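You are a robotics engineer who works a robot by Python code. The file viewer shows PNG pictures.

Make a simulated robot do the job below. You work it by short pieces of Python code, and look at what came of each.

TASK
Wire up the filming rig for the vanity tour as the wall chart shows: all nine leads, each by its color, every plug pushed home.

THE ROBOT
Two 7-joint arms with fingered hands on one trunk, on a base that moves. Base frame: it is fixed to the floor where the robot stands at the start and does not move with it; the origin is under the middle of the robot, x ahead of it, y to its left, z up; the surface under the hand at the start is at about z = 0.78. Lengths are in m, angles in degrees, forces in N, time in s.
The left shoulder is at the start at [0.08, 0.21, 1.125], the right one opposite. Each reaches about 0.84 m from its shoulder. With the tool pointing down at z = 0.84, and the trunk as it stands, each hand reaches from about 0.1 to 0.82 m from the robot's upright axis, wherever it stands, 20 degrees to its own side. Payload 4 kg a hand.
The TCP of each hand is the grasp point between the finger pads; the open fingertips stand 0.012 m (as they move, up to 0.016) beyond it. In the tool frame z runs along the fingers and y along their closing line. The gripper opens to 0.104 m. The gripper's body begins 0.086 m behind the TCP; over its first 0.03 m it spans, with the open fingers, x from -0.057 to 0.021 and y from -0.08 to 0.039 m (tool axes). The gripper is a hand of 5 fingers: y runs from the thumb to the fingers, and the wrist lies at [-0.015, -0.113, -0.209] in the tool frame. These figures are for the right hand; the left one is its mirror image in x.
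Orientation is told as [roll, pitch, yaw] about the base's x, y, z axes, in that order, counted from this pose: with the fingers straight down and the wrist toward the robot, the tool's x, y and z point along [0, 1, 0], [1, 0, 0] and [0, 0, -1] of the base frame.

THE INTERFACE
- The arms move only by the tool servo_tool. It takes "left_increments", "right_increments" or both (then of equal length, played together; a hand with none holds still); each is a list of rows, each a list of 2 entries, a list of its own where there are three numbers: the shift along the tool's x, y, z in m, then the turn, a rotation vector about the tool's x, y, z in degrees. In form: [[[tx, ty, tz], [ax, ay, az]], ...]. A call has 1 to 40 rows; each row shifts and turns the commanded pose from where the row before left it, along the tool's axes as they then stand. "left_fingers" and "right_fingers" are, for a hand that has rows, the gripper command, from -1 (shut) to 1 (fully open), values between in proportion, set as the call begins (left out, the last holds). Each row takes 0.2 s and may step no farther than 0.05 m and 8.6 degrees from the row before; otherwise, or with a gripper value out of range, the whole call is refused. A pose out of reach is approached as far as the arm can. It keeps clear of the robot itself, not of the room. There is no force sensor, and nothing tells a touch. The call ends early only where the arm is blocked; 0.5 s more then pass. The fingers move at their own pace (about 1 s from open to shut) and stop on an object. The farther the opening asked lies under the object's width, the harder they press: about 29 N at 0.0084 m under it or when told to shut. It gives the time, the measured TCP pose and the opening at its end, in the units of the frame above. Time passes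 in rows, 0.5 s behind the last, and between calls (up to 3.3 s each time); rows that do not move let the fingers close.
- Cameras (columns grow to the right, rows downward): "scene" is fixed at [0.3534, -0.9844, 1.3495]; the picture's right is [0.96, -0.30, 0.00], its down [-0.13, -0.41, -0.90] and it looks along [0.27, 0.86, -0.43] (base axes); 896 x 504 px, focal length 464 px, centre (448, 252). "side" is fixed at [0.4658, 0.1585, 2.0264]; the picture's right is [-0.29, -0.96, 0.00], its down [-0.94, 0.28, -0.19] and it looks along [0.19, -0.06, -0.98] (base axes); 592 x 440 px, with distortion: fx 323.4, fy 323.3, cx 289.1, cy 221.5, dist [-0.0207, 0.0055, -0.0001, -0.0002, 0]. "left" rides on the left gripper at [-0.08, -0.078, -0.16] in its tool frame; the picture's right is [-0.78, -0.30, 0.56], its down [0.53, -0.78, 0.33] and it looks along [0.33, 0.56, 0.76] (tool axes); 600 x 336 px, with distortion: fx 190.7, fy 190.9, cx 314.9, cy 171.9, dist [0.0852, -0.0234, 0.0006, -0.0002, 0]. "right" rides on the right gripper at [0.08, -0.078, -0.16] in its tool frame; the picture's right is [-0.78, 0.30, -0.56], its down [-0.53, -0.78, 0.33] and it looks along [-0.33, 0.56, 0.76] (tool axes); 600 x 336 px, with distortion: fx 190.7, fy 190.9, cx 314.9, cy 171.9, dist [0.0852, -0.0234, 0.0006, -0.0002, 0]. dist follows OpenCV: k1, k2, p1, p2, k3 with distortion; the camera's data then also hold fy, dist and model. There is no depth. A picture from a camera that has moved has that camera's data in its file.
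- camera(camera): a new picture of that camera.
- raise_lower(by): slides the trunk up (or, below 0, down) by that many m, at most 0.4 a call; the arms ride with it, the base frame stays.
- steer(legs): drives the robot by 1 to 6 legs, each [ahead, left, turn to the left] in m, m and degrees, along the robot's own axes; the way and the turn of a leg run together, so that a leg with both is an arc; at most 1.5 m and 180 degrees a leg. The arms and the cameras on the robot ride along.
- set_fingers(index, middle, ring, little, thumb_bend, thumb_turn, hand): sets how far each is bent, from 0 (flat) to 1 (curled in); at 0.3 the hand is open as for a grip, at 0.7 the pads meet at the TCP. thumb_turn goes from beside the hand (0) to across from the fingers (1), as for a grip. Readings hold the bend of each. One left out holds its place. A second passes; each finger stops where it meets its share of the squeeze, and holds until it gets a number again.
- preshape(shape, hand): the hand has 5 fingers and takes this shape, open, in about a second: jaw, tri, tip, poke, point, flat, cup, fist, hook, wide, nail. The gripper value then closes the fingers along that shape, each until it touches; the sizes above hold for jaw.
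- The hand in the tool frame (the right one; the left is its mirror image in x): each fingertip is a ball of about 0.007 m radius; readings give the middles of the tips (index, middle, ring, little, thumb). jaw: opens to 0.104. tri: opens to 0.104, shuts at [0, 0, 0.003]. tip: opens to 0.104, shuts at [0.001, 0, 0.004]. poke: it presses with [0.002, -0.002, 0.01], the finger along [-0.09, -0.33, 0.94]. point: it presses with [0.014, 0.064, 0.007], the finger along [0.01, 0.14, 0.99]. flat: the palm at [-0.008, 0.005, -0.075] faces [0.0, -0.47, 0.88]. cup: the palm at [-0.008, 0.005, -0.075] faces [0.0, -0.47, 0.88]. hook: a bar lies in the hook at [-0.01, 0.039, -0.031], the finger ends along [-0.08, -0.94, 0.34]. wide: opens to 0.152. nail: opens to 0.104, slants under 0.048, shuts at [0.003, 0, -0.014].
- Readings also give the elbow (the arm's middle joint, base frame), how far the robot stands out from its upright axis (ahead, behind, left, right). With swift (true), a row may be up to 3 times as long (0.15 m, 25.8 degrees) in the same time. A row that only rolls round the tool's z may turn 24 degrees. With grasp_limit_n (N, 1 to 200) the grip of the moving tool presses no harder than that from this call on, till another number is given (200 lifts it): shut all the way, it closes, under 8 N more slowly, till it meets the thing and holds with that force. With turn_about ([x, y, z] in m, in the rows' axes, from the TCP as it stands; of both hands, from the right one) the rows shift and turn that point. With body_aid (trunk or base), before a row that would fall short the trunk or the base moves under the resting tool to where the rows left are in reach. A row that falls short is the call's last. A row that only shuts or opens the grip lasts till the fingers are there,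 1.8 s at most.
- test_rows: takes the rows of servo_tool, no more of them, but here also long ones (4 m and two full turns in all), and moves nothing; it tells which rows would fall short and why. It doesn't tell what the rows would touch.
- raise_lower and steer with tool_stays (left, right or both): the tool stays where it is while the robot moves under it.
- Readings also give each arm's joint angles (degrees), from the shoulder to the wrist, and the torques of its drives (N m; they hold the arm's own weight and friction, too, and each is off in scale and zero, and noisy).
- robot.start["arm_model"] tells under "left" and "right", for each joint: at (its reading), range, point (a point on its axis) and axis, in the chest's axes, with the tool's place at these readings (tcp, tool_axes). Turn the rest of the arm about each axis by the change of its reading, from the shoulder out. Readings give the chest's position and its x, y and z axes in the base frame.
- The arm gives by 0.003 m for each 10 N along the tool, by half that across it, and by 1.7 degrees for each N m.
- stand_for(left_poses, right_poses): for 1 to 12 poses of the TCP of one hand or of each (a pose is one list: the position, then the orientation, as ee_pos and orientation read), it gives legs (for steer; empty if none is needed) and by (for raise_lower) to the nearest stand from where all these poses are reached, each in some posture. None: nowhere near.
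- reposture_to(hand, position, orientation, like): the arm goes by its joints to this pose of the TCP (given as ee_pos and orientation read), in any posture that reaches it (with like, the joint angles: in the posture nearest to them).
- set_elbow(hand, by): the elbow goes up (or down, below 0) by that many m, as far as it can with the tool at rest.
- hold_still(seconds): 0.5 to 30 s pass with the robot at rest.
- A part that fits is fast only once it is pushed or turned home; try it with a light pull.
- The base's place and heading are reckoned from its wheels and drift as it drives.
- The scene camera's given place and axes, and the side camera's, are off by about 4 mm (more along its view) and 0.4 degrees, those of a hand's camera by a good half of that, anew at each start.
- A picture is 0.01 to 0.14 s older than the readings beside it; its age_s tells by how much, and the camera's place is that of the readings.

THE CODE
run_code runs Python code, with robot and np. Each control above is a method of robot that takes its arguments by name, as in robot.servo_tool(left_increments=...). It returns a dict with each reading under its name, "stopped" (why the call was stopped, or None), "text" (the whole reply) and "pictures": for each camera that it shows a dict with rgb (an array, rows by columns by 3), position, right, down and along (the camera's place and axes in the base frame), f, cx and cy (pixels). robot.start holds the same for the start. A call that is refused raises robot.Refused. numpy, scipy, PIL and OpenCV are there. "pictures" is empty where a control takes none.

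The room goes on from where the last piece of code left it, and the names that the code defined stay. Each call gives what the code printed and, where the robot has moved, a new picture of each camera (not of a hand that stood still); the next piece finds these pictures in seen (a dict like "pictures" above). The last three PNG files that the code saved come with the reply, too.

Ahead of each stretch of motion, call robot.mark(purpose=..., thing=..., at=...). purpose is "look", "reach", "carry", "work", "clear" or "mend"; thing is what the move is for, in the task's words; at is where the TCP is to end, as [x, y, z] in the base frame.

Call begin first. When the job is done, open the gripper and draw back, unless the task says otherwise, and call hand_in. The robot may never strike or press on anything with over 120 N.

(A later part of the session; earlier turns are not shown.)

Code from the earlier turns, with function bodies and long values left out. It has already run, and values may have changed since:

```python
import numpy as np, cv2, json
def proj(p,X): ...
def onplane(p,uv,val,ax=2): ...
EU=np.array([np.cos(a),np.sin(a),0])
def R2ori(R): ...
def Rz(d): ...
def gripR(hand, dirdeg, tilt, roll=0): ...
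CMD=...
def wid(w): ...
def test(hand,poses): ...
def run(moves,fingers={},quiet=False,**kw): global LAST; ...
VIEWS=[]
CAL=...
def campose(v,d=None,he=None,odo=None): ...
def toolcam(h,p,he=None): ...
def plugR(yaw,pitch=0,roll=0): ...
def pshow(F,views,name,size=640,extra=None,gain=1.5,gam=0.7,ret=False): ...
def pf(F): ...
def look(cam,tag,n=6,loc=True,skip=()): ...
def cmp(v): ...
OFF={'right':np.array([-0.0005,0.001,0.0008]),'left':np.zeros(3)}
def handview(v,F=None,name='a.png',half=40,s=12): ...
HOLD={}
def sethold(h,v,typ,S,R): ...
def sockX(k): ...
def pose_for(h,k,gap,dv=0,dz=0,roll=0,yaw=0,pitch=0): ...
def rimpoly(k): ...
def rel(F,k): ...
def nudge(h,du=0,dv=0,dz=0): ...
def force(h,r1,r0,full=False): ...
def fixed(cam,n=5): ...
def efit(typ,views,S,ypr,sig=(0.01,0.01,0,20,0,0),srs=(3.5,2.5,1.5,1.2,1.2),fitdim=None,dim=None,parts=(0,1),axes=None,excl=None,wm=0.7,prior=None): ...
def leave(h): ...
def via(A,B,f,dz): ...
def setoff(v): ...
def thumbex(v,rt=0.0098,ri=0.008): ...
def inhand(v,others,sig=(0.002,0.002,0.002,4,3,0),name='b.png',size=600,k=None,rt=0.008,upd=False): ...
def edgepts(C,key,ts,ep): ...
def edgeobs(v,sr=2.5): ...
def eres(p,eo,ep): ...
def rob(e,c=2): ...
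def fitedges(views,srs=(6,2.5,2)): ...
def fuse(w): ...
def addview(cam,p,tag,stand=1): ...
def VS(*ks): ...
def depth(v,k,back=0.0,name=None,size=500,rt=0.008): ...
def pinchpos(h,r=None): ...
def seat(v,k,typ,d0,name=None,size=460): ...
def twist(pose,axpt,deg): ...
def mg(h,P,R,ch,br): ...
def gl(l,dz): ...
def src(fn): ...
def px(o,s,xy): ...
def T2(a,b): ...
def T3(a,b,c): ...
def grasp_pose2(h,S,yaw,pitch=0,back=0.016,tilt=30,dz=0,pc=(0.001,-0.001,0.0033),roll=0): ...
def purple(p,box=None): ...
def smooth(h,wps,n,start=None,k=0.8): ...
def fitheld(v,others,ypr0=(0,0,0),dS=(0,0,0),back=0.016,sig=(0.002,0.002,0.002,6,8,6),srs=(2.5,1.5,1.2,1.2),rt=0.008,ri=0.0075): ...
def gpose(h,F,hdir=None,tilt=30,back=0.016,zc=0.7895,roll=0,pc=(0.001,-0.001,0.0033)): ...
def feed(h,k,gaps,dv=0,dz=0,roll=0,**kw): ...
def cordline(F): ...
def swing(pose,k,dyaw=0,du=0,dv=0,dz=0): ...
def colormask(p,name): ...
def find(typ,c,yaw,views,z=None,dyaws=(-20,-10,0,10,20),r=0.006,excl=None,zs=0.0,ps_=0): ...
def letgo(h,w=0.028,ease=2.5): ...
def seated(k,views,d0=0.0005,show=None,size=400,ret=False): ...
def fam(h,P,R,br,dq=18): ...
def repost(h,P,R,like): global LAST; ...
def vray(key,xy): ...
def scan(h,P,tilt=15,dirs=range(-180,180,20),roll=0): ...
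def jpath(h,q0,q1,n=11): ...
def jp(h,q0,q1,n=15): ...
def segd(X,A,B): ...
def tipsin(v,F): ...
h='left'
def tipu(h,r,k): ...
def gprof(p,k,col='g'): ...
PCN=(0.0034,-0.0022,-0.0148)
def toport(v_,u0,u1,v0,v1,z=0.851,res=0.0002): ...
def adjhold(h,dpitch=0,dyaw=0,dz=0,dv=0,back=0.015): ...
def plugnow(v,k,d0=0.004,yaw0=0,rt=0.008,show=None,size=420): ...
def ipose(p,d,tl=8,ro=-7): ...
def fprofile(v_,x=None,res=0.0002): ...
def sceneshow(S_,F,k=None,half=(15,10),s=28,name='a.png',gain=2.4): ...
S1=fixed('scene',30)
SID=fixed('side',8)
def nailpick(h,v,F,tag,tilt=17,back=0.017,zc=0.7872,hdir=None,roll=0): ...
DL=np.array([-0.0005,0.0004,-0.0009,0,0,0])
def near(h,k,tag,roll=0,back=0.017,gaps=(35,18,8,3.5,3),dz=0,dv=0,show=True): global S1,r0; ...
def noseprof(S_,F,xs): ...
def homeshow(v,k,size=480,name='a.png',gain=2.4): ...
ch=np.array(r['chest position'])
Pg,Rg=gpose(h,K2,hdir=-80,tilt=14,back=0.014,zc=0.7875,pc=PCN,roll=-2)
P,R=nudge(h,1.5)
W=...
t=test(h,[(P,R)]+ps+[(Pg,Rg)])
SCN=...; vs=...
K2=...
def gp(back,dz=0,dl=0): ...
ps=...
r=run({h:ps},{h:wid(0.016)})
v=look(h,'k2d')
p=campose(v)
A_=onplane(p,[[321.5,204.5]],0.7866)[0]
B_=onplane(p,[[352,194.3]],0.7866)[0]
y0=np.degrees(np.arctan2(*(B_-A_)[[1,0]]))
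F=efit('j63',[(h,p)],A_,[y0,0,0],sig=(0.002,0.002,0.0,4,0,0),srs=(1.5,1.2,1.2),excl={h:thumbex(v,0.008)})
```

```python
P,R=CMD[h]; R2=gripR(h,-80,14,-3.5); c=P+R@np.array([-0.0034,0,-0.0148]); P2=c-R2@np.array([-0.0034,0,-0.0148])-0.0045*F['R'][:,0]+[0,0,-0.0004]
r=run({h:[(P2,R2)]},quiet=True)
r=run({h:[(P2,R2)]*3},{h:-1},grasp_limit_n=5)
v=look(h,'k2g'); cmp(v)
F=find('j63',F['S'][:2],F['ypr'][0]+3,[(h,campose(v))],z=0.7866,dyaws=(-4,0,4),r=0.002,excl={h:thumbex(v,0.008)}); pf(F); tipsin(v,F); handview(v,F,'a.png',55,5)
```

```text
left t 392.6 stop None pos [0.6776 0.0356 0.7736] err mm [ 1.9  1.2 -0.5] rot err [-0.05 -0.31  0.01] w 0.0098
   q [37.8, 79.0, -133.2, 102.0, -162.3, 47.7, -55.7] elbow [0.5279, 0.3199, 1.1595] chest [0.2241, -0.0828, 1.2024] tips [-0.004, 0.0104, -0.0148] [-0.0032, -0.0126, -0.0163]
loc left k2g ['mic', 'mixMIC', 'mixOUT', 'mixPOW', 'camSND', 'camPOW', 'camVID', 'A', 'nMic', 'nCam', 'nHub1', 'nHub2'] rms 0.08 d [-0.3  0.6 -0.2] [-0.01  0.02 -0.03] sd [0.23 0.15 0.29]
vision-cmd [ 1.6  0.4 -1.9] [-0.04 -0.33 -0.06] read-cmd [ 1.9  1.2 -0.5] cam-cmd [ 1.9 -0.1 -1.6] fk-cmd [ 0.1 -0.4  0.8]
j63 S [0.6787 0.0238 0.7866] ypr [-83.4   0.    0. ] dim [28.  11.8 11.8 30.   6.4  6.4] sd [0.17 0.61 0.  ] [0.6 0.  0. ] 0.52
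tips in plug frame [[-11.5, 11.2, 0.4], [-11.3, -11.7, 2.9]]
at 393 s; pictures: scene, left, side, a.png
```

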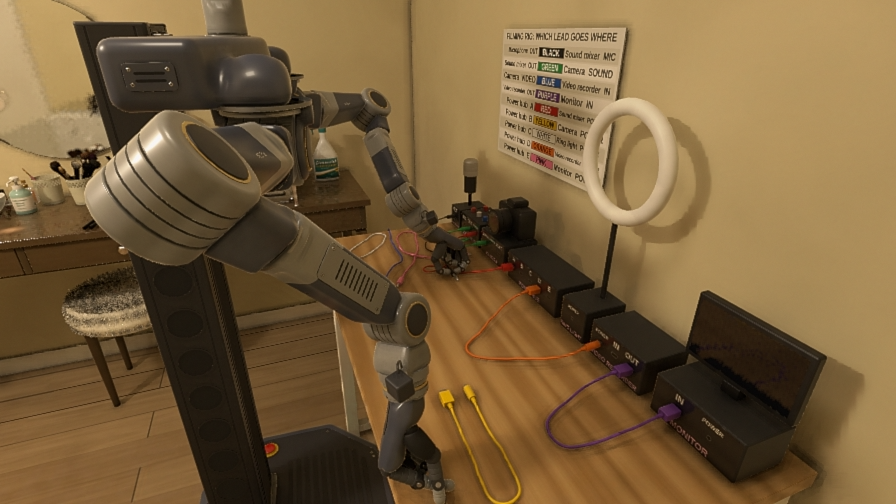

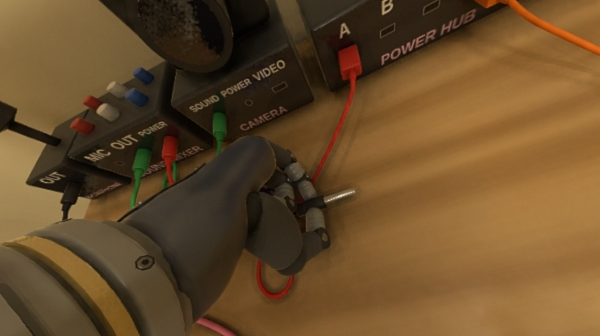

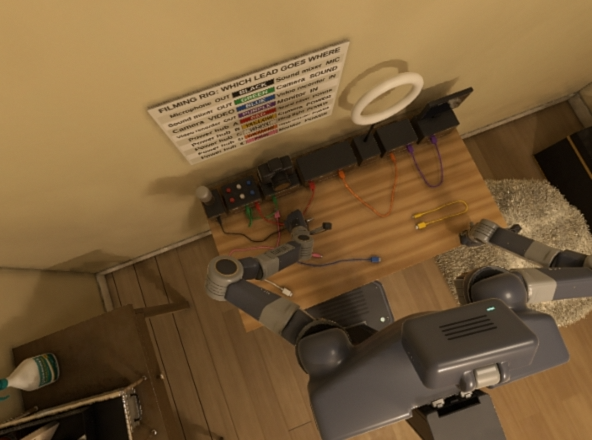

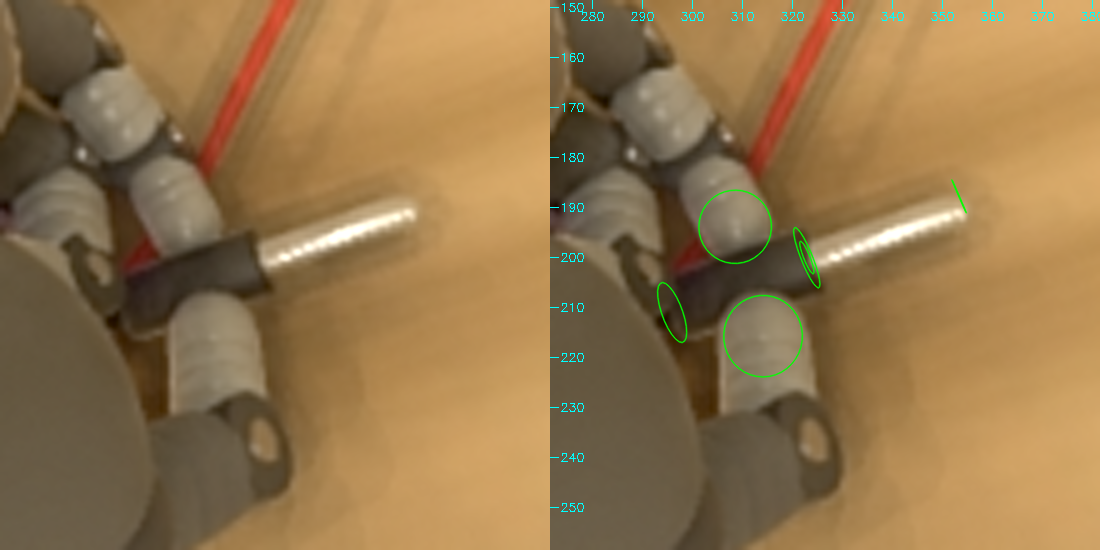

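```python
sethold(h,v,'j63',F['S'],F['R']); k='mixMIC'; RO=-9
P,R=CMD[h]; E=pose_for(h,k,0.035,dz=0.002,roll=RO); print(E[0],R2ori(E[1]))
lift=[(P+[0,0,z],R) for z in (0.0,0.006,0.015,0.027)]
W=[(P+[0,0.005,0.048],gripR(h,-68,14,-5)),(np.array([0.685,0.10,0.835]),gripR(h,-25,14,-8)),(np.array([0.69,0.21,0.828]),gripR(h,2,14,-11)),E]
ps=lift+smooth(h,W,15,start=lift[-1],k=0.45)
robot.mark(purpose='carry',thing='black plug to mixer MIC',at=pose_for(h,k,-0.03,roll=RO)[0].tolist())
r=run({h:ps},{h:-1},grasp_limit_n=14)
v=look(h,'k2s'); cmp(v); SCN=fixed('scene',24)
F,vs=fitheld(v,[],back=0.0114,sig=(0.002,0.002,0.0007,8,4,0),srs=(4,2.5,1.5,1.2)); pf(F); rel(F,k); tipsin(v,F)
pshow(F,vs,'a.png',480); sceneshow(SCN,F,k,half=(22,10),name='c.png',s=20,gain=1.8)
noseprof(SCN,F,np.linspace(0.006,0.014,9)); noseprof(SCN,F,np.linspace(0.016,0.026,9))
```

```text
[0.7161 0.2618 0.8081] [-13.5656  12.1711  97.7402]
left t 397.1 stop None pos [0.7158 0.2615 0.8074] err mm [-0.3 -0.3 -0.7] rot err [ 0.08 -0.02  0.27] w 0.0069
   q [53.7, 77.7, -114.1, 88.0, -128.2, 79.1, -28.7] elbow [0.4622, 0.3753, 1.1442] chest [0.2239, -0.0829, 1.2005] tips [-0.0045, 0.0096, -0.0142] [-0.0032, -0.0116, -0.0159]
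loc left k2s ['mixMIC', 'mixOUT'] rms 0.06 d [-0.6 -0.3 -1.3] [-0.01  0.02 -0.03] sd [0.28 0.27 0.48]
vision-cmd [ 0.8 -0.2 -4.2] [0.03 0.11 0.22] read-cmd [-0.3 -0.3 -0.7] cam-cmd [ 1.5  0.2 -2.9] fk-cmd [-0.2 -1.5 -0.3]
j63 S [0.7286 0.2644 0.8181] ypr [ 4.5  0.1 -9. ] dim [28.  11.8 11.8 30.   6.4  6.4] sd [0.44 0.22 0.68] [1.  3.8 0. ] 0.15
tip-socket (u,v,z) mm [-32.82  -0.39  -0.1 ] yaw,pitch,roll [ 0.2  0.1 -9. ]
tips in plug frame [[-11.6, 10.8, 0.1], [-12.0, -10.3, 2.6]]
{-8: 47, -7: 49, -6: 49, -5: 45, -4: 40, -3: 35, -2: 31, -1: 29, 0: 34, 1: 48, 2: 65, 3: 77, 4: 81, 5: 76, 6: 70, 7: 68, 8: 67}
{-8: 42, -7: 44, -6: 45, -5: 47, -4: 45, -3: 40, -2: 38, -1: 43, 0: 55, 1: 68, 2: 75, 3: 73, 4: 67, 5: 60, 6: 54, 7: 50, 8: 48}
at 397 s; pictures: scene, left, side, a.png, c.png
```

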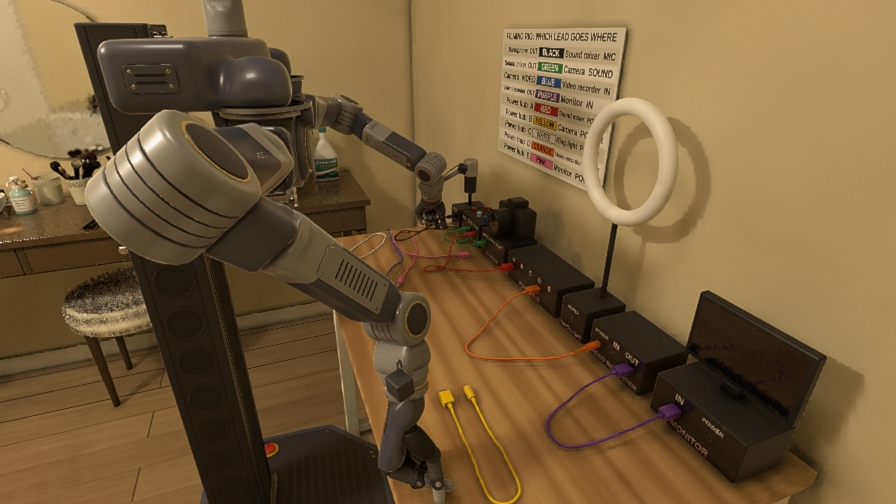

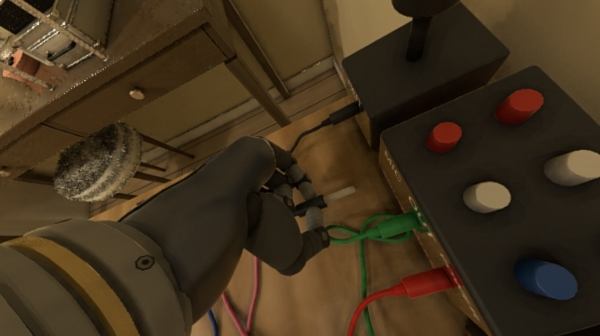

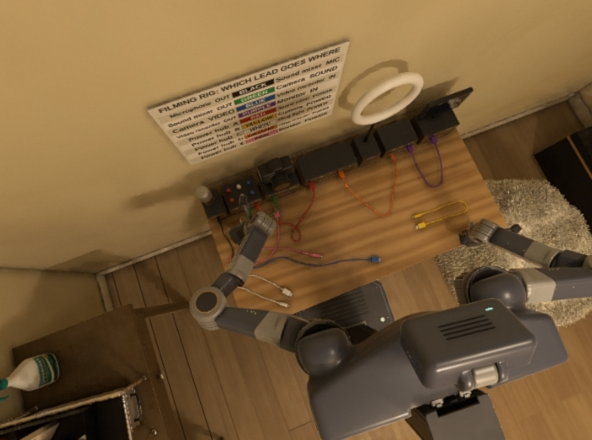

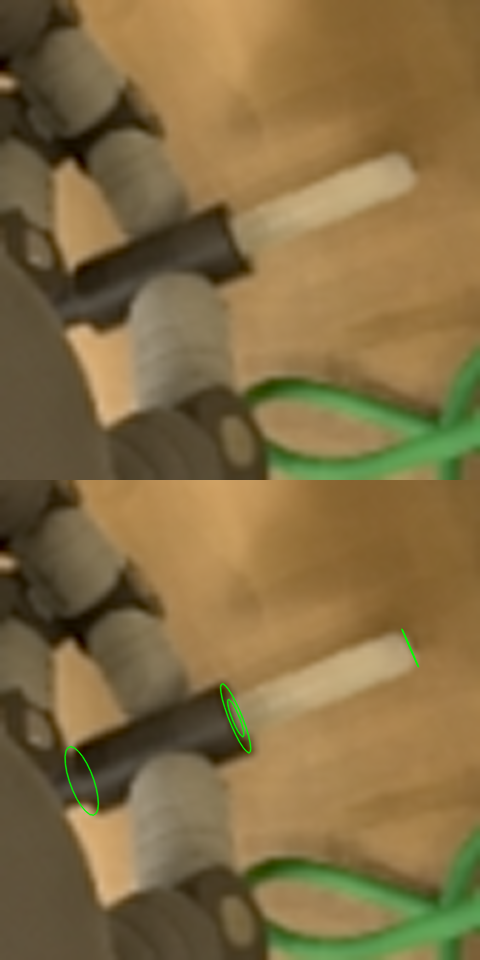

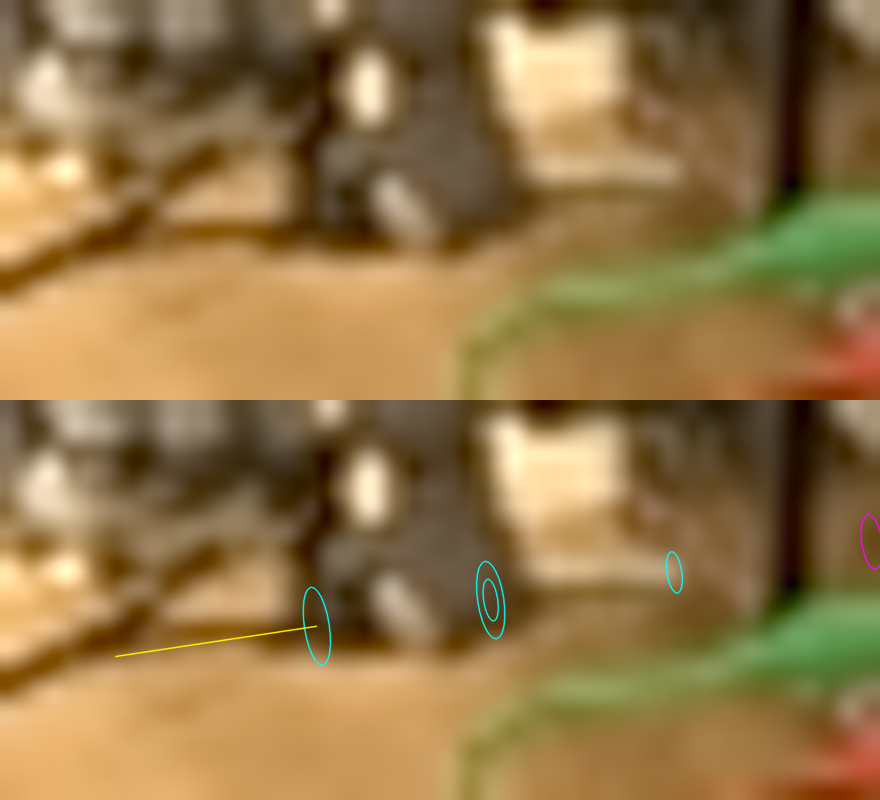

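```python
sethold(h,v,'j63',F['S'],F['R']); vref=v; OFF[h]=np.array([0.0,-0.0001,-0.0028])
v,F,d=near(h,k,'k2n',back=0.0114,gaps=(22,11,5,3),roll=RO,dz=0.6,show=False)
pshow(F,[(h,campose(v))],'a.png',480,extra=[rimpoly(k)],gain=2.2)
Fi=dict(typ='j63',S=sockX(k)+(d[0]*1e-3-0.03)*EU,R=plugR(CAL['ang'],0,0)); sceneshow(S1,Fi,k,half=(22,9),name='c.png',s=20,gain=2.0)
noseprof(S1,Fi,np.linspace(0.006,0.014,9)); noseprof(S1,Fi,np.linspace(0.016,0.026,9))
```

```text
tip by reading (u,v,z) mm [-3.  -0.4  1.2] w 0.0069 [-0.0045, 0.0096, -0.0142] [-0.0032, -0.0116, -0.0159]
vision-cmd [-0.5  0.2 -4.1] [0.15 0.05 0.13] read-cmd [-0.  -0.5 -2.2] cam-cmd [ 0.  -0.2 -3.2] fk-cmd [-1.9 -0.9  0.2]
tip-socket (u,v,z) mm [-3.52  0.37 -0.76] yaw,pitch,roll [ 0.1 -0.1 -8.8]
{-8: 33, -7: 34, -6: 35, -5: 34, -4: 34, -3: 34, -2: 34, -1: 36, 0: 39, 1: 41, 2: 41, 3: 39, 4: 36, 5: 32, 6: 31, 7: 31, 8: 31}
{-8: 17, -7: 14, -6: 15, -5: 22, -4: 32, -3: 42, -2: 47, -1: 47, 0: 44, 1: 39, 2: 34, 3: 27, 4: 21, 5: 16, 6: 13, 7: 11, 8: 10}
at 398 s; pictures: scene, left, side, a.png, c.png
```

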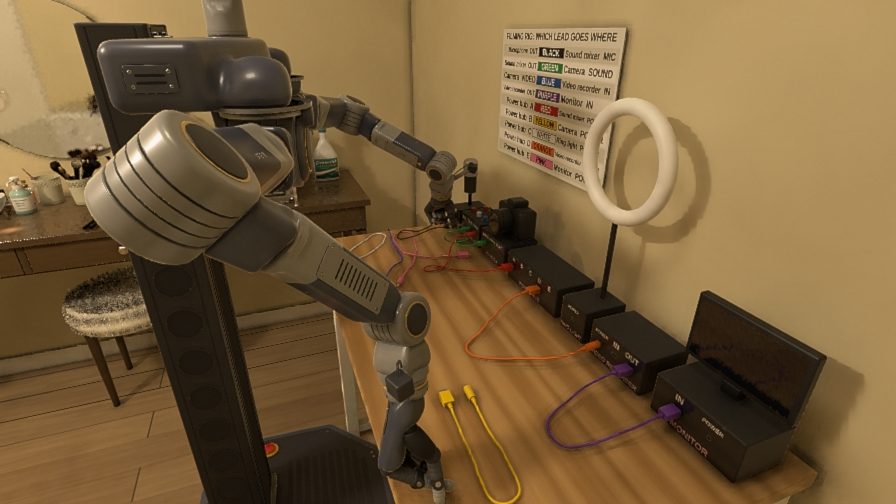

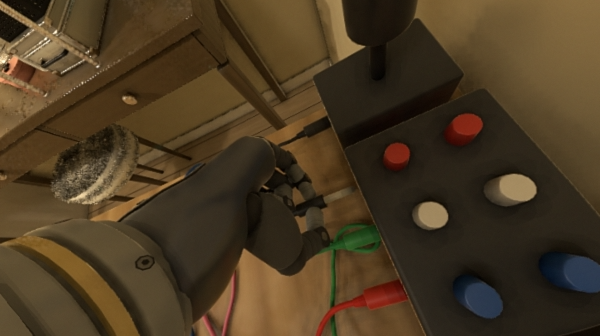

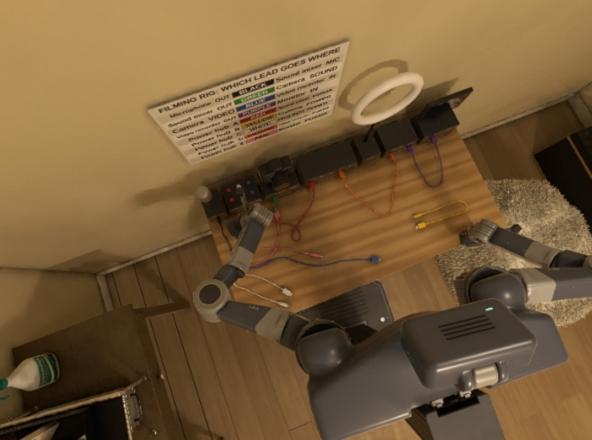

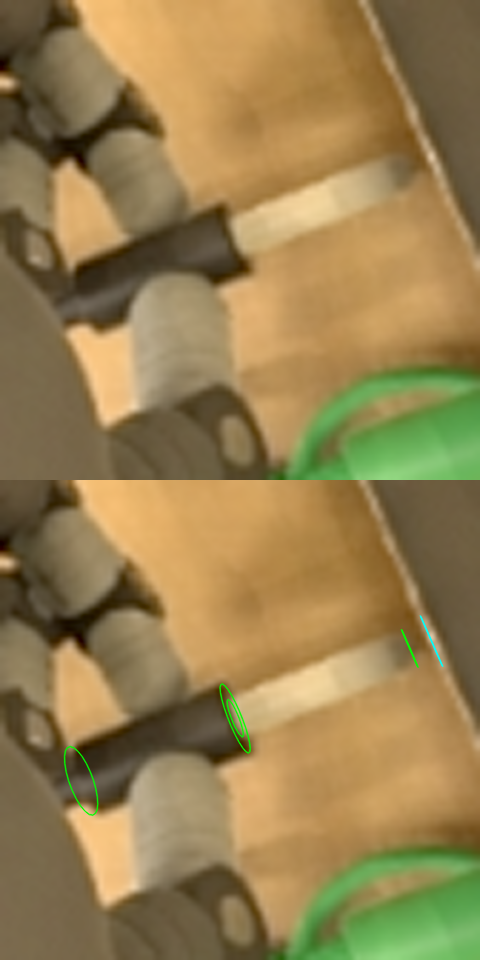

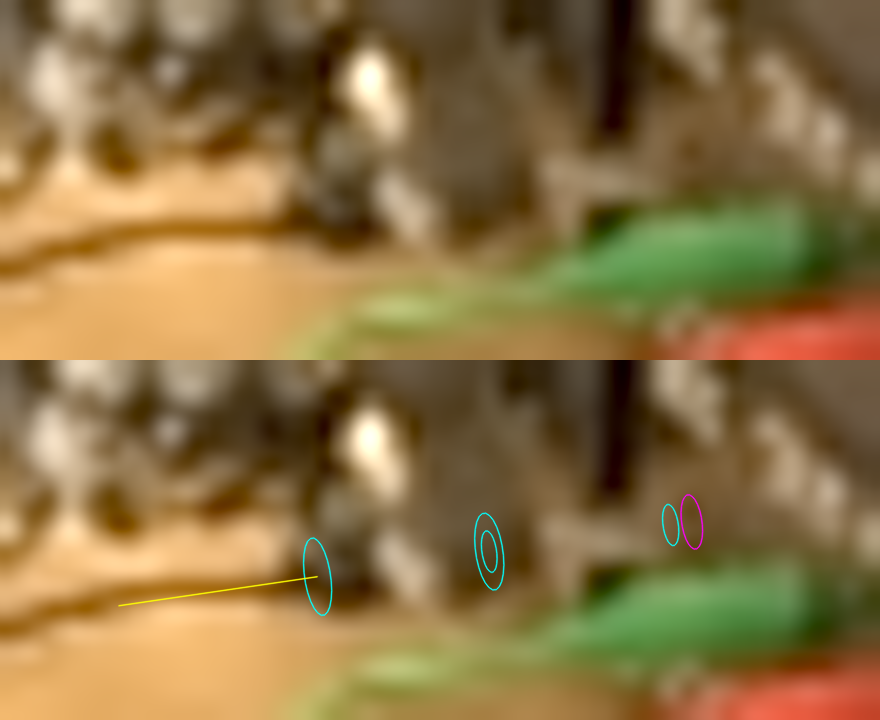

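```python
DZ,DV=1.9,-0.2
r0=feed(h,k,[2.5],dz=DZ,dv=DV,roll=RO,quiet=True)
r=feed(h,k,[0,-3,-6],dz=DZ,dv=DV,roll=RO,quiet=True); f_=force(h,r,r0); tipu(h,r,k)
if f_[0]<4.5:
    robot.mark(purpose='work',thing='push black plug home in mixer MIC',at=pose_for(h,k,-0.03,roll=RO)[0].tolist())
    r=feed(h,k,[-11,-16,-20,-23],dz=DZ,dv=DV,roll=RO,quiet=True); force(h,r,r0); tipu(h,r,k)
v=look(h,'k2in',loc=False); v['d']=DL.copy()
F=plugnow(v,k,d0=0.009 if f_[0]<4.5 else 0.028,show='a.png',size=520); tipsin(v,F)
```

```text
hand pushes (u,v,z) N [-0.  -0.3  0.9] resid [ 0.15  0.3  -0.07  0.05 -0.   -0.02 -0.03]
  tip by reading (u,v,z) mm [ 5.7 -1.   3.6] w 0.0069 [-0.0045, 0.0096, -0.0142] [-0.0032, -0.0116, -0.0159]
hand pushes (u,v,z) N [ 7.7  0.  -1.7] resid [-0.29  0.31 -0.22  0.06 -0.09  0.   -0.07]
  tip by reading (u,v,z) mm [19.3  0.   2.9] w 0.0068 [-0.0045, 0.0096, -0.0142] [-0.0016, -0.0115, -0.016]
shoulder gap mm 7.0 +- 3.0 sc 0.19 tip-socket (u,v,z) mm [22.95 -0.21  0.  ] yaw,pitch,roll [-0.8 -0.   0. ]
tips in plug frame [[-15.3, 10.5, -0.9], [-16.9, -10.1, 4.6]]
at 401 s; pictures: scene, left, side, a.png
```

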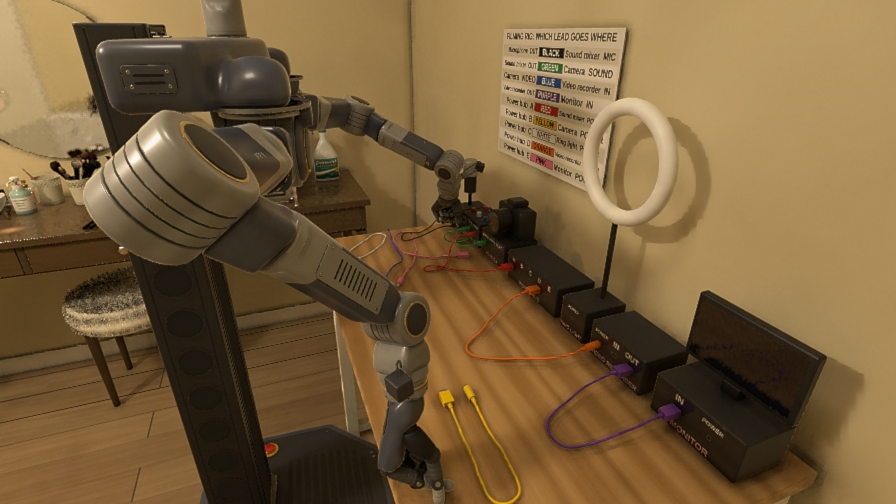

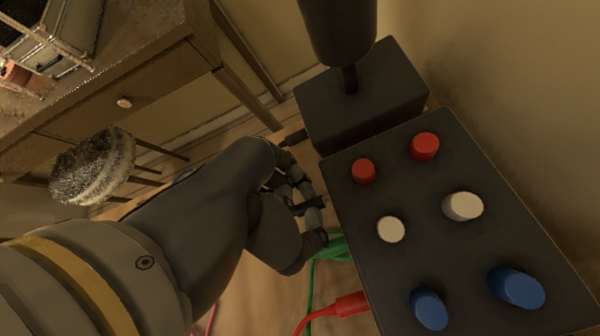

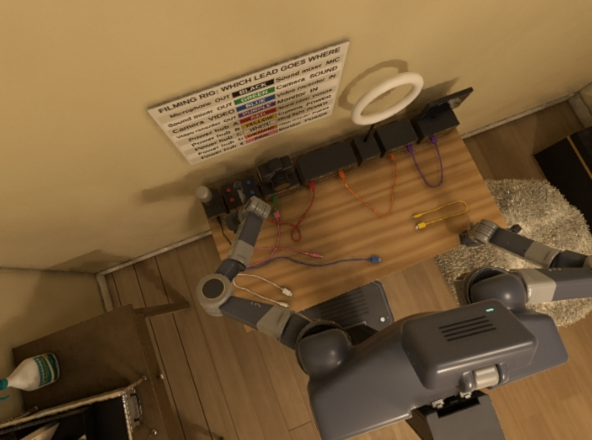

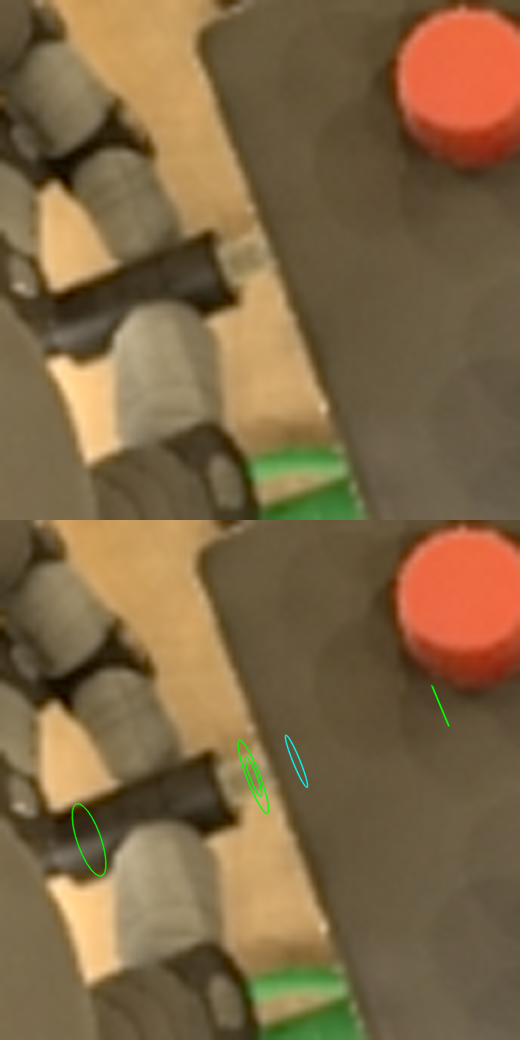

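```python
def pushrows(h,k,gaps,yaws,dz=0,dv=0,roll=0,back=0.015):
    out=[]
    for g,y in zip(gaps,yaws):
        P,R=pose_for(h,k,g*1e-3,dv*1e-3,dz*1e-3,roll); H=HOLD[h]; c=P+R@(H['S']-back*H['R'][:,0]); Q=Rz(y); out.append((c+Q@(P-c),Q@R))
    return out
r=run({h:pushrows(h,k,[-25.5,-28,-30.5,-30.5],[1.5,3,3.5,3.5],DZ,DV,RO,0.0114)},quiet=True); force(h,r,r0); tipu(h,r,k)
v=look(h,'k2in2',loc=False); v['d']=DL.copy(); homeshow(v,k,560)
```

```text
hand pushes (u,v,z) N [ 8.5  0.2 -0.4] resid [-0.11  0.54 -0.19 -0.01 -0.05 -0.02 -0.09]
  tip by reading (u,v,z) mm [27.5  2.6  2.3] w 0.0069 [-0.0045, 0.0096, -0.0142] [0.0003, -0.012, -0.0153]
tips in plug frame [[-15.1, 11.6, -1.1], [-17.3, -10.0, 3.4]]
at 402 s; pictures: scene, left, side, a.png
```

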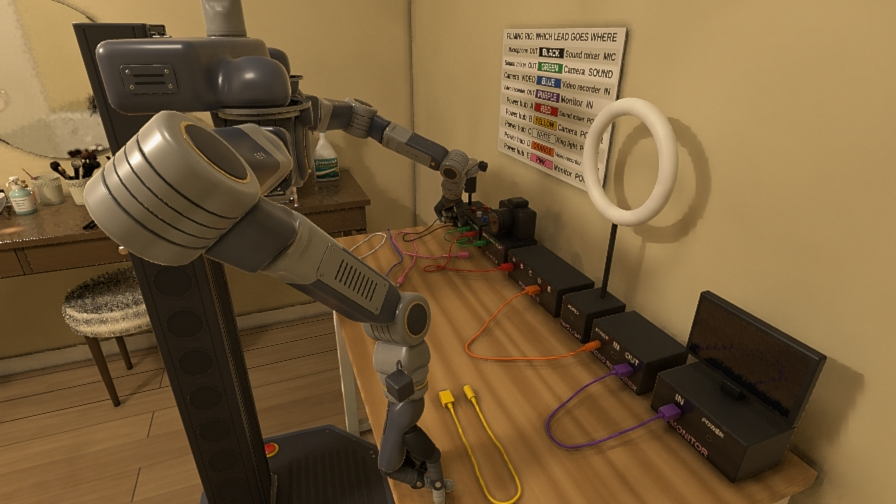

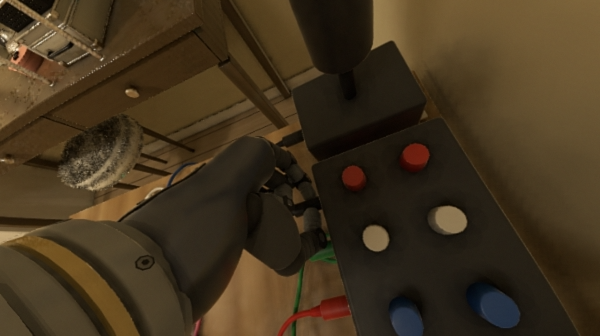

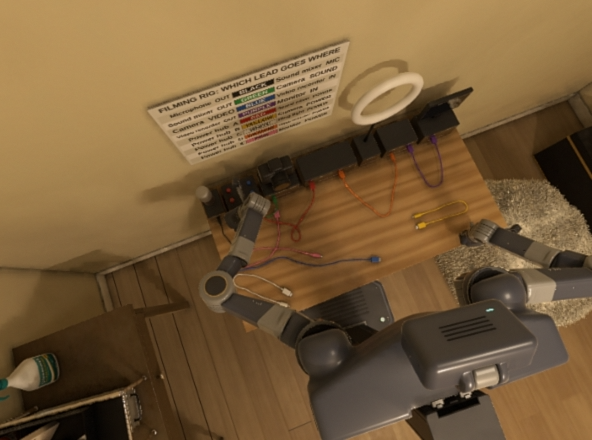

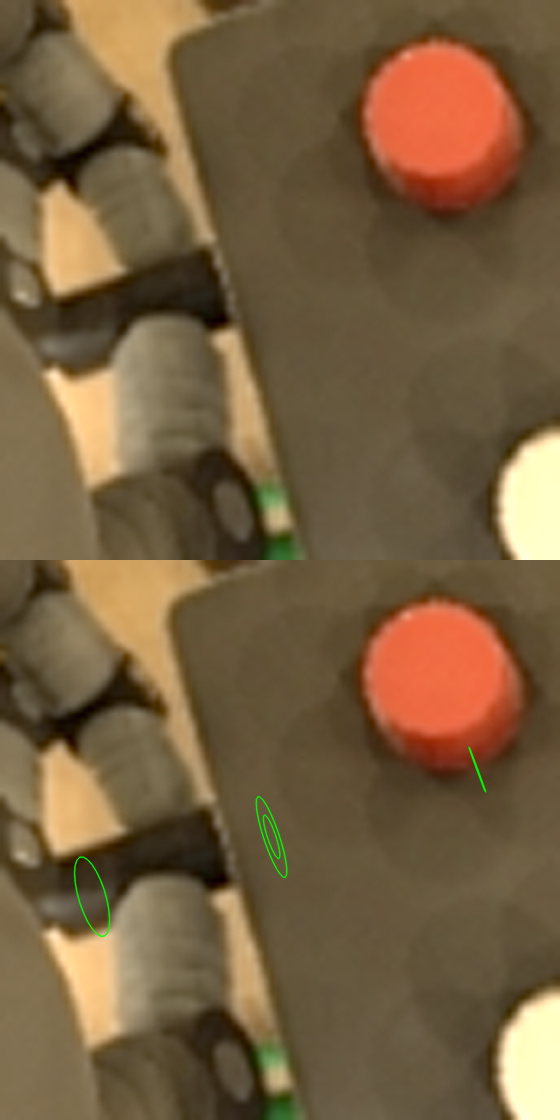

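```python
r=run({h:pushrows(h,k,[-33.5,-36.5,-39,-39],[3.5,3.5,3.5,3.5],DZ,DV,RO,0.0114)},quiet=True); force(h,r,r0); tipu(h,r,k)
v=look(h,'k2in3',loc=False); v['d']=DL.copy(); homeshow(v,k,560)
```

```text
hand pushes (u,v,z) N [13.8  1.1 -1.5] resid [-0.24  1.04 -0.27 -0.18  0.03 -0.02 -0.08]
  tip by reading (u,v,z) mm [33.3  2.8  1.7] w 0.0069 [-0.0045, 0.0096, -0.0142] [-0.0007, -0.0116, -0.0163]
tips in plug frame [[-9.0, 11.2, -1.3], [-10.5, -9.6, 4.2]]
at 403 s; pictures: scene, left, side, a.png
```

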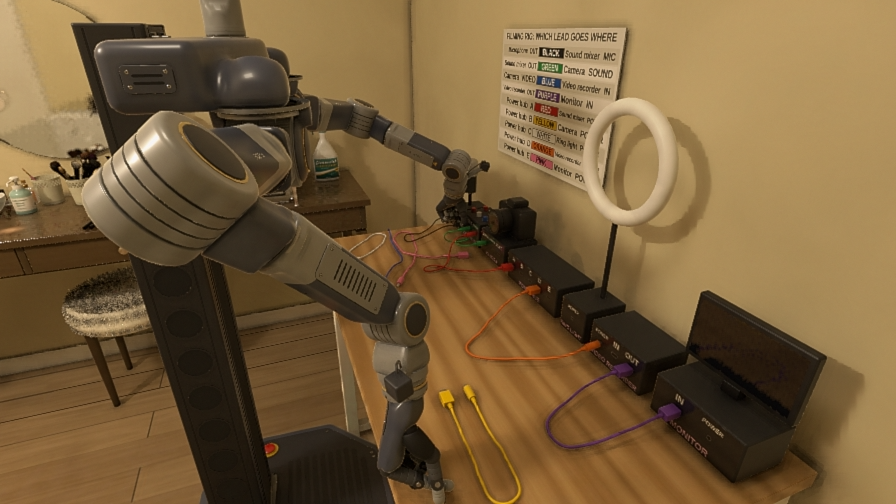

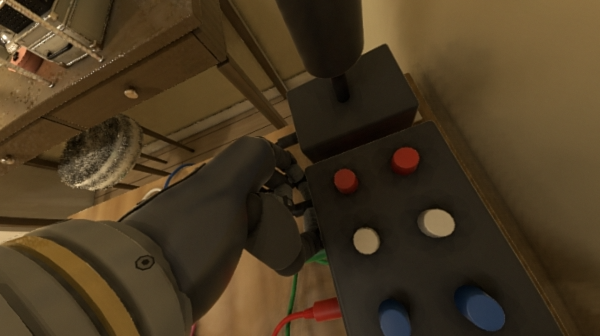

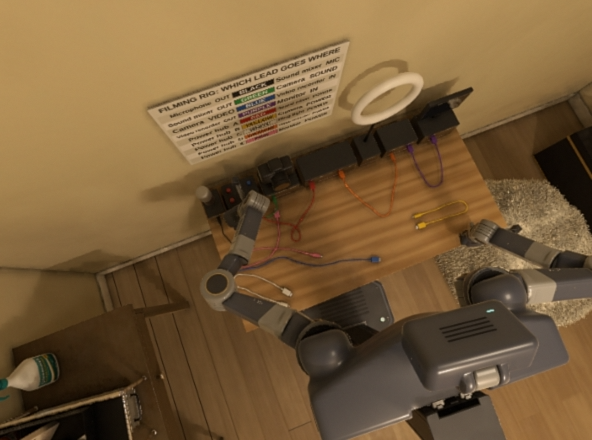

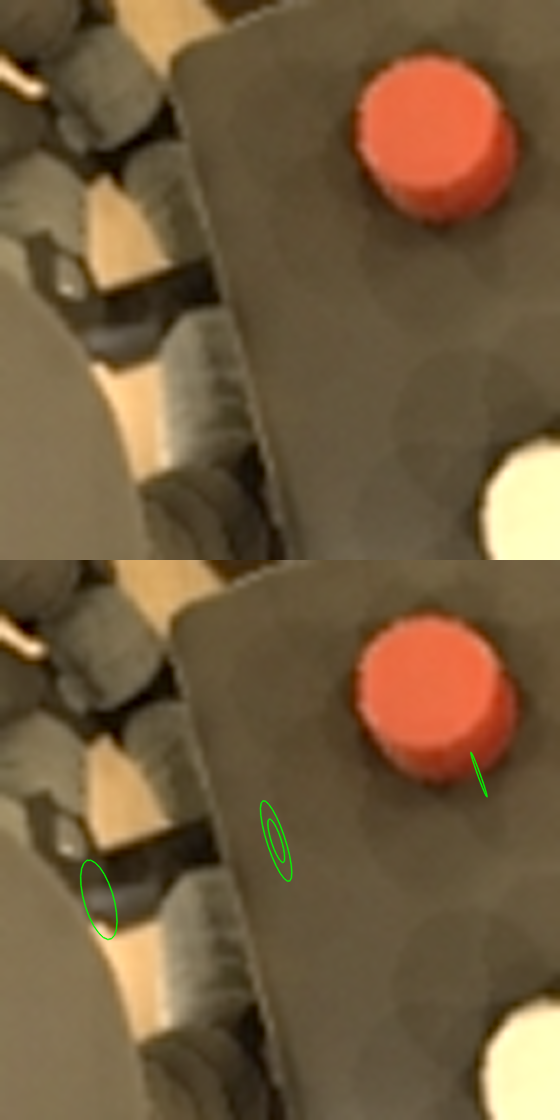

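```python
r=run({h:pushrows(h,k,[-32,-26.5,-26.5],[2,0,0],DZ,DV,RO,0.0114)},quiet=True); force(h,r,r0); tipu(h,r,k)
v=look(h,'k2pull',loc=False); v['d']=DL.copy(); homeshow(v,k,400)
ch=np.array(r['chest position']); print(ch, r['right_joint angles'])
VV={(v_['cam'],v_['tag']):v_ for v_ in VIEWS}; SCN=fixed('scene',10); SID=fixed('side',10)
vs=[('scene',SCN),('l1',campose(VV[('left','k1g')])),('side',SID)]
YU=find('usb',(0.53,-0.385),90,vs,z=0.7866,dyaws=(-5,0,5),r=0.003); pf(YU)
YD=find('dc',(0.571,-0.387),90,vs,z=0.7866,dyaws=(-5,0,5),r=0.003); pf(YD)
vs=[('side',SID),('l1',campose(VV[('left','rus')]))]
WU=find('usb',(0.432,0.168),-125,vs,z=0.7866,dyaws=(-8,0,8),r=0.004); pf(WU)
WD=find('dc',(0.392,0.188),-130,vs,z=0.7866,dyaws=(-8,0,8),r=0.004); pf(WD)
for dz in (0,-0.08,-0.16):
    for tl in (15,22,28):
        out=[]
        for d,ro in ((90,0),(90,6),(80,0),(80,6),(72,6)):
            P,R=gpose('right',YU,hdir=d,tilt=tl,back=0.015,zc=0.7893,roll=ro); out.append(mg('right',P,R,ch+[0,0,dz],1))
        print(dz,tl,out)
P,R=gpose('right',YU,tilt=25,back=0.015,zc=0.7893); print('q6<0',mg('right',P,R,ch,-1))
for kk in ('B','C','E','recIN'):
    P=sockX(kk)-0.015*EU; R=gripR('right',4.3,25); print(kk,mg('right',P,R,ch,1),mg('right',P,R,ch,-1))
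P,R=gpose('right',WU,tilt=25,back=0.015,zc=0.7893); print('white',mg('right',P,R,ch,1),mg('right',P,R,ch,-1))
```

```text
hand pushes (u,v,z) N [-4.4 -0.9  0.7] resid [ 0.42  0.52 -0.44  0.55 -0.03 -0.05  0.06]
  tip by reading (u,v,z) mm [29.4 -1.6  3.5] w 0.0068 [-0.0045, 0.0096, -0.0142] [-0.0039, -0.0124, -0.0161]
tips in plug frame [[-11.9, 10.2, -0.4], [-11.6, -11.0, 5.8]]
[ 0.2258 -0.0821  1.1999] [97.3, 94.1, -140.5, 113.6, -132.8, 50.6, 50.4]
usb S [ 0.5294 -0.3882  0.7866] ypr [91.1  0.   0. ] dim [28.  18.8 11.2  9.  12.   4.2] sd [0.23 0.29 0.  ] [0.8 0.  0. ] 0.32
dc S [ 0.5708 -0.3866  0.7866] ypr [91.3  0.   0. ] dim [28.  11.8 11.8  9.   5.5  5.5] sd [0.3  0.66 0.  ] [1.1 0.  0. ] 0.33
usb S [0.4317 0.1654 0.7866] ypr [-135.4    0.     0. ] dim [28.  18.8 11.2  9.  12.   4.2] sd [0.33 0.41 0.  ] [1.6 0.  0. ] 0.29
dc S [0.3926 0.1873 0.7866] ypr [-130.5    0.     0. ] dim [28.  11.8 11.8  9.   5.5  5.5] sd [0.54 0.66 0.  ] [2.7 0.  0. ] 0.54
0 15 ['-6[113, -171, 7, -101]', '5[112, -123, 15, -146]', '-15[116, 180, 16, -89]', '2[116, -146, 21, -120]', '-8[118, -173, 24, -81]']
0 22 ['3[108, -16, 4, 109]', '3[108, -54, 5, 155]', '-14[112, -179, 5, -87]', '3[111, -153, 7, -103]', '-6[114, -171, 13, -83]']
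0 28 ['3[103, -5, 13, 101]', '4[103, -51, 17, 148]', '--', '3[108, -42, 4, 147]', '1[111, -159, 5, -93]']
-0.08 15 ['5[123, -144, 4, -116]', '9[122, -110, 6, -141]', '3[127, 160, 15, -49]', '9[126, -152, 13, -92]', '3[129, -146, 25, -100]']
-0.08 22 ['3[118, -17, 7, 120]', '9[118, -36, 9, 146]', '3[123, 118, 7, -7]', '6[122, -113, 5, -131]', '4[125, -156, 11, -84]']
-0.08 28 ['3[114, 23, 16, 86]', '8[113, -18, 16, 130]', '3[119, 55, 9, 57]', '4[118, -33, 7, 149]', '3[122, 114, 5, 9]']
-0.16 15 ['0[130, -30, 8, 144]', '-5[128, -59, 17, 178]', '--', '0[132, -88, 15, -145]', '0[135, -113, 17, -114]']
-0.16 22 ['0[125, 12, 16, 105]', '2[123, -23, 19, 145]', '0[130, 35, 7, 88]', '1[128, -37, 11, 166]', '0[132, -81, 7, -145]']
-0.16 28 ['1[121, 8, 22, 110]', '1[120, 0, 24, 124]', '0[126, 43, 16, 83]', '1[125, 5, 15, 126]', '0[129, 13, 7, 122]']
q6<0 -7[105, 172, -10, -78]
B 27[45, -113, 87, -12] 19[45, -39, -96, 133]
C 27[53, -117, 86, -11] 19[53, -40, -95, 128]
E 27[64, -130, 88, -14] 17[64, 24, -97, 154]
recIN 25[73, -138, 71, -27] 34[73, 20, -80, 137]
white 11[14, -8, 78, 102] 11[14, 147, -79, -75]
at 403 s; pictures: scene, left, side, a.png
```

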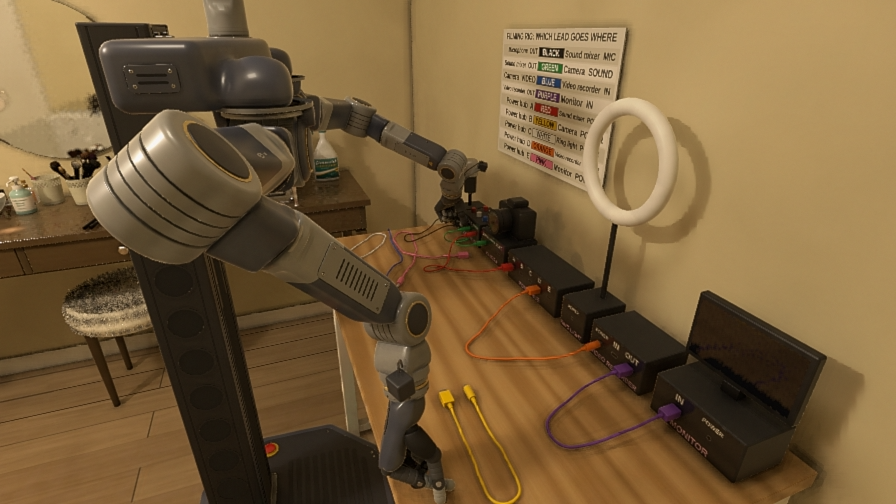

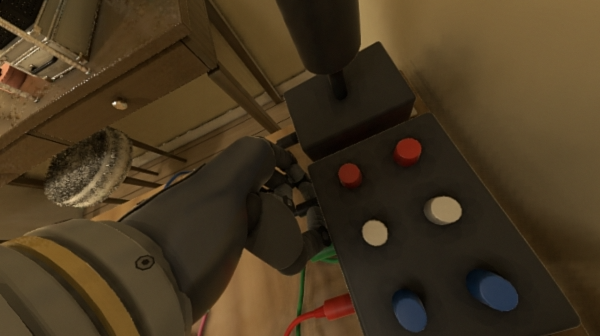

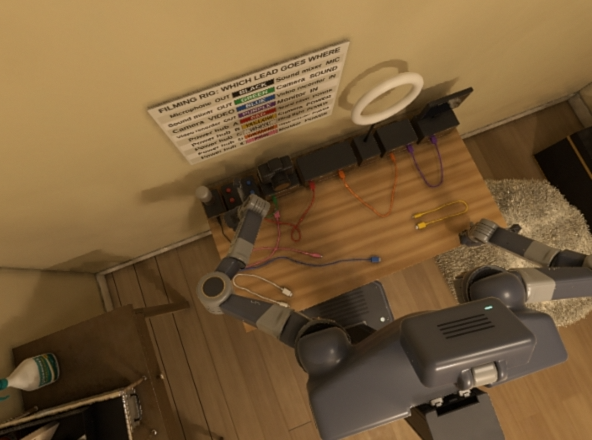

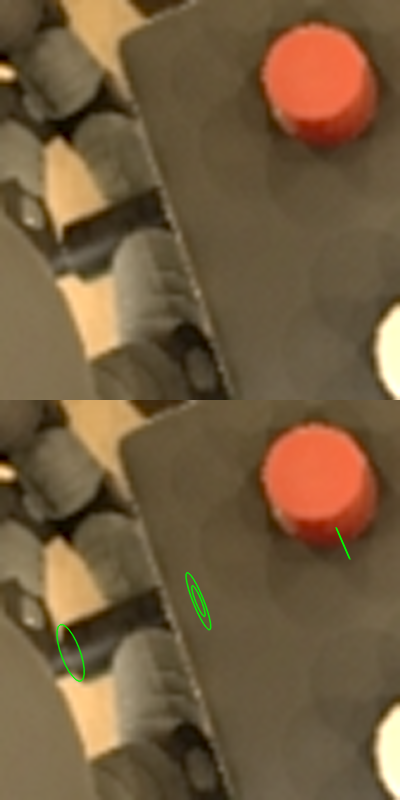

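```python
hr='right'; print(CMD[hr][0],R2ori(CMD[hr][1]),OFF[hr])
PCT=(0.0006,-0.0012,0.0035)
for tl,ro,hd in ((24,0,91),(24,4,88),(20,5,86)):
    Pg,Rg=gpose(hr,YU,hdir=hd,tilt=tl,back=0.015,zc=0.7895,roll=ro,pc=PCT)
    W=[(np.array([0.50,-0.56,0.85]),gripR(hr,-60,22,22)),(np.array([0.58,-0.48,0.86]),gripR(hr,10,22,8)),(np.array([0.555,-0.42,0.84]),gripR(hr,60,22,8)),(Pg+[0,0,0.026],Rg)]
    ps=smooth(hr,W,20,k=0.3); print(tl,ro,hd,len(ps),test(hr,ps+[(Pg,Rg)]))
```

```text
[ 0.475 -0.58   0.802] [  22.   40. -178.] [-0.0003 -0.0002 -0.0004]
24 0 91 29 every row is in reach
right fingertips at the last pose, as now bent (base frame): [[0.522, -0.401, 0.796], [0.529, -0.437, 0.844], [0.527, -0.454, 0.843], [0.525, -0.467, 0.843], [0.538, -0.392, 0.802]]
24 4 88 29 every row is in reach
right fingertips at the last pose, as now bent (base frame): [[0.522, -0.401, 0.797], [0.53, -0.436, 0.844], [0.528, -0.453, 0.843], [0.525, -0.467, 0.844], [0.539, -0.392, 0.802]]
20 5 86 29 every row is in reach
right fingertips at the last pose, as now bent (base frame): [[0.522, -0.401, 0.797], [0.531, -0.433, 0.846], [0.527, -0.45, 0.846], [0.525, -0.463, 0.848], [0.539, -0.392, 0.801]]
at 403 s; pictures: scene, side
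```

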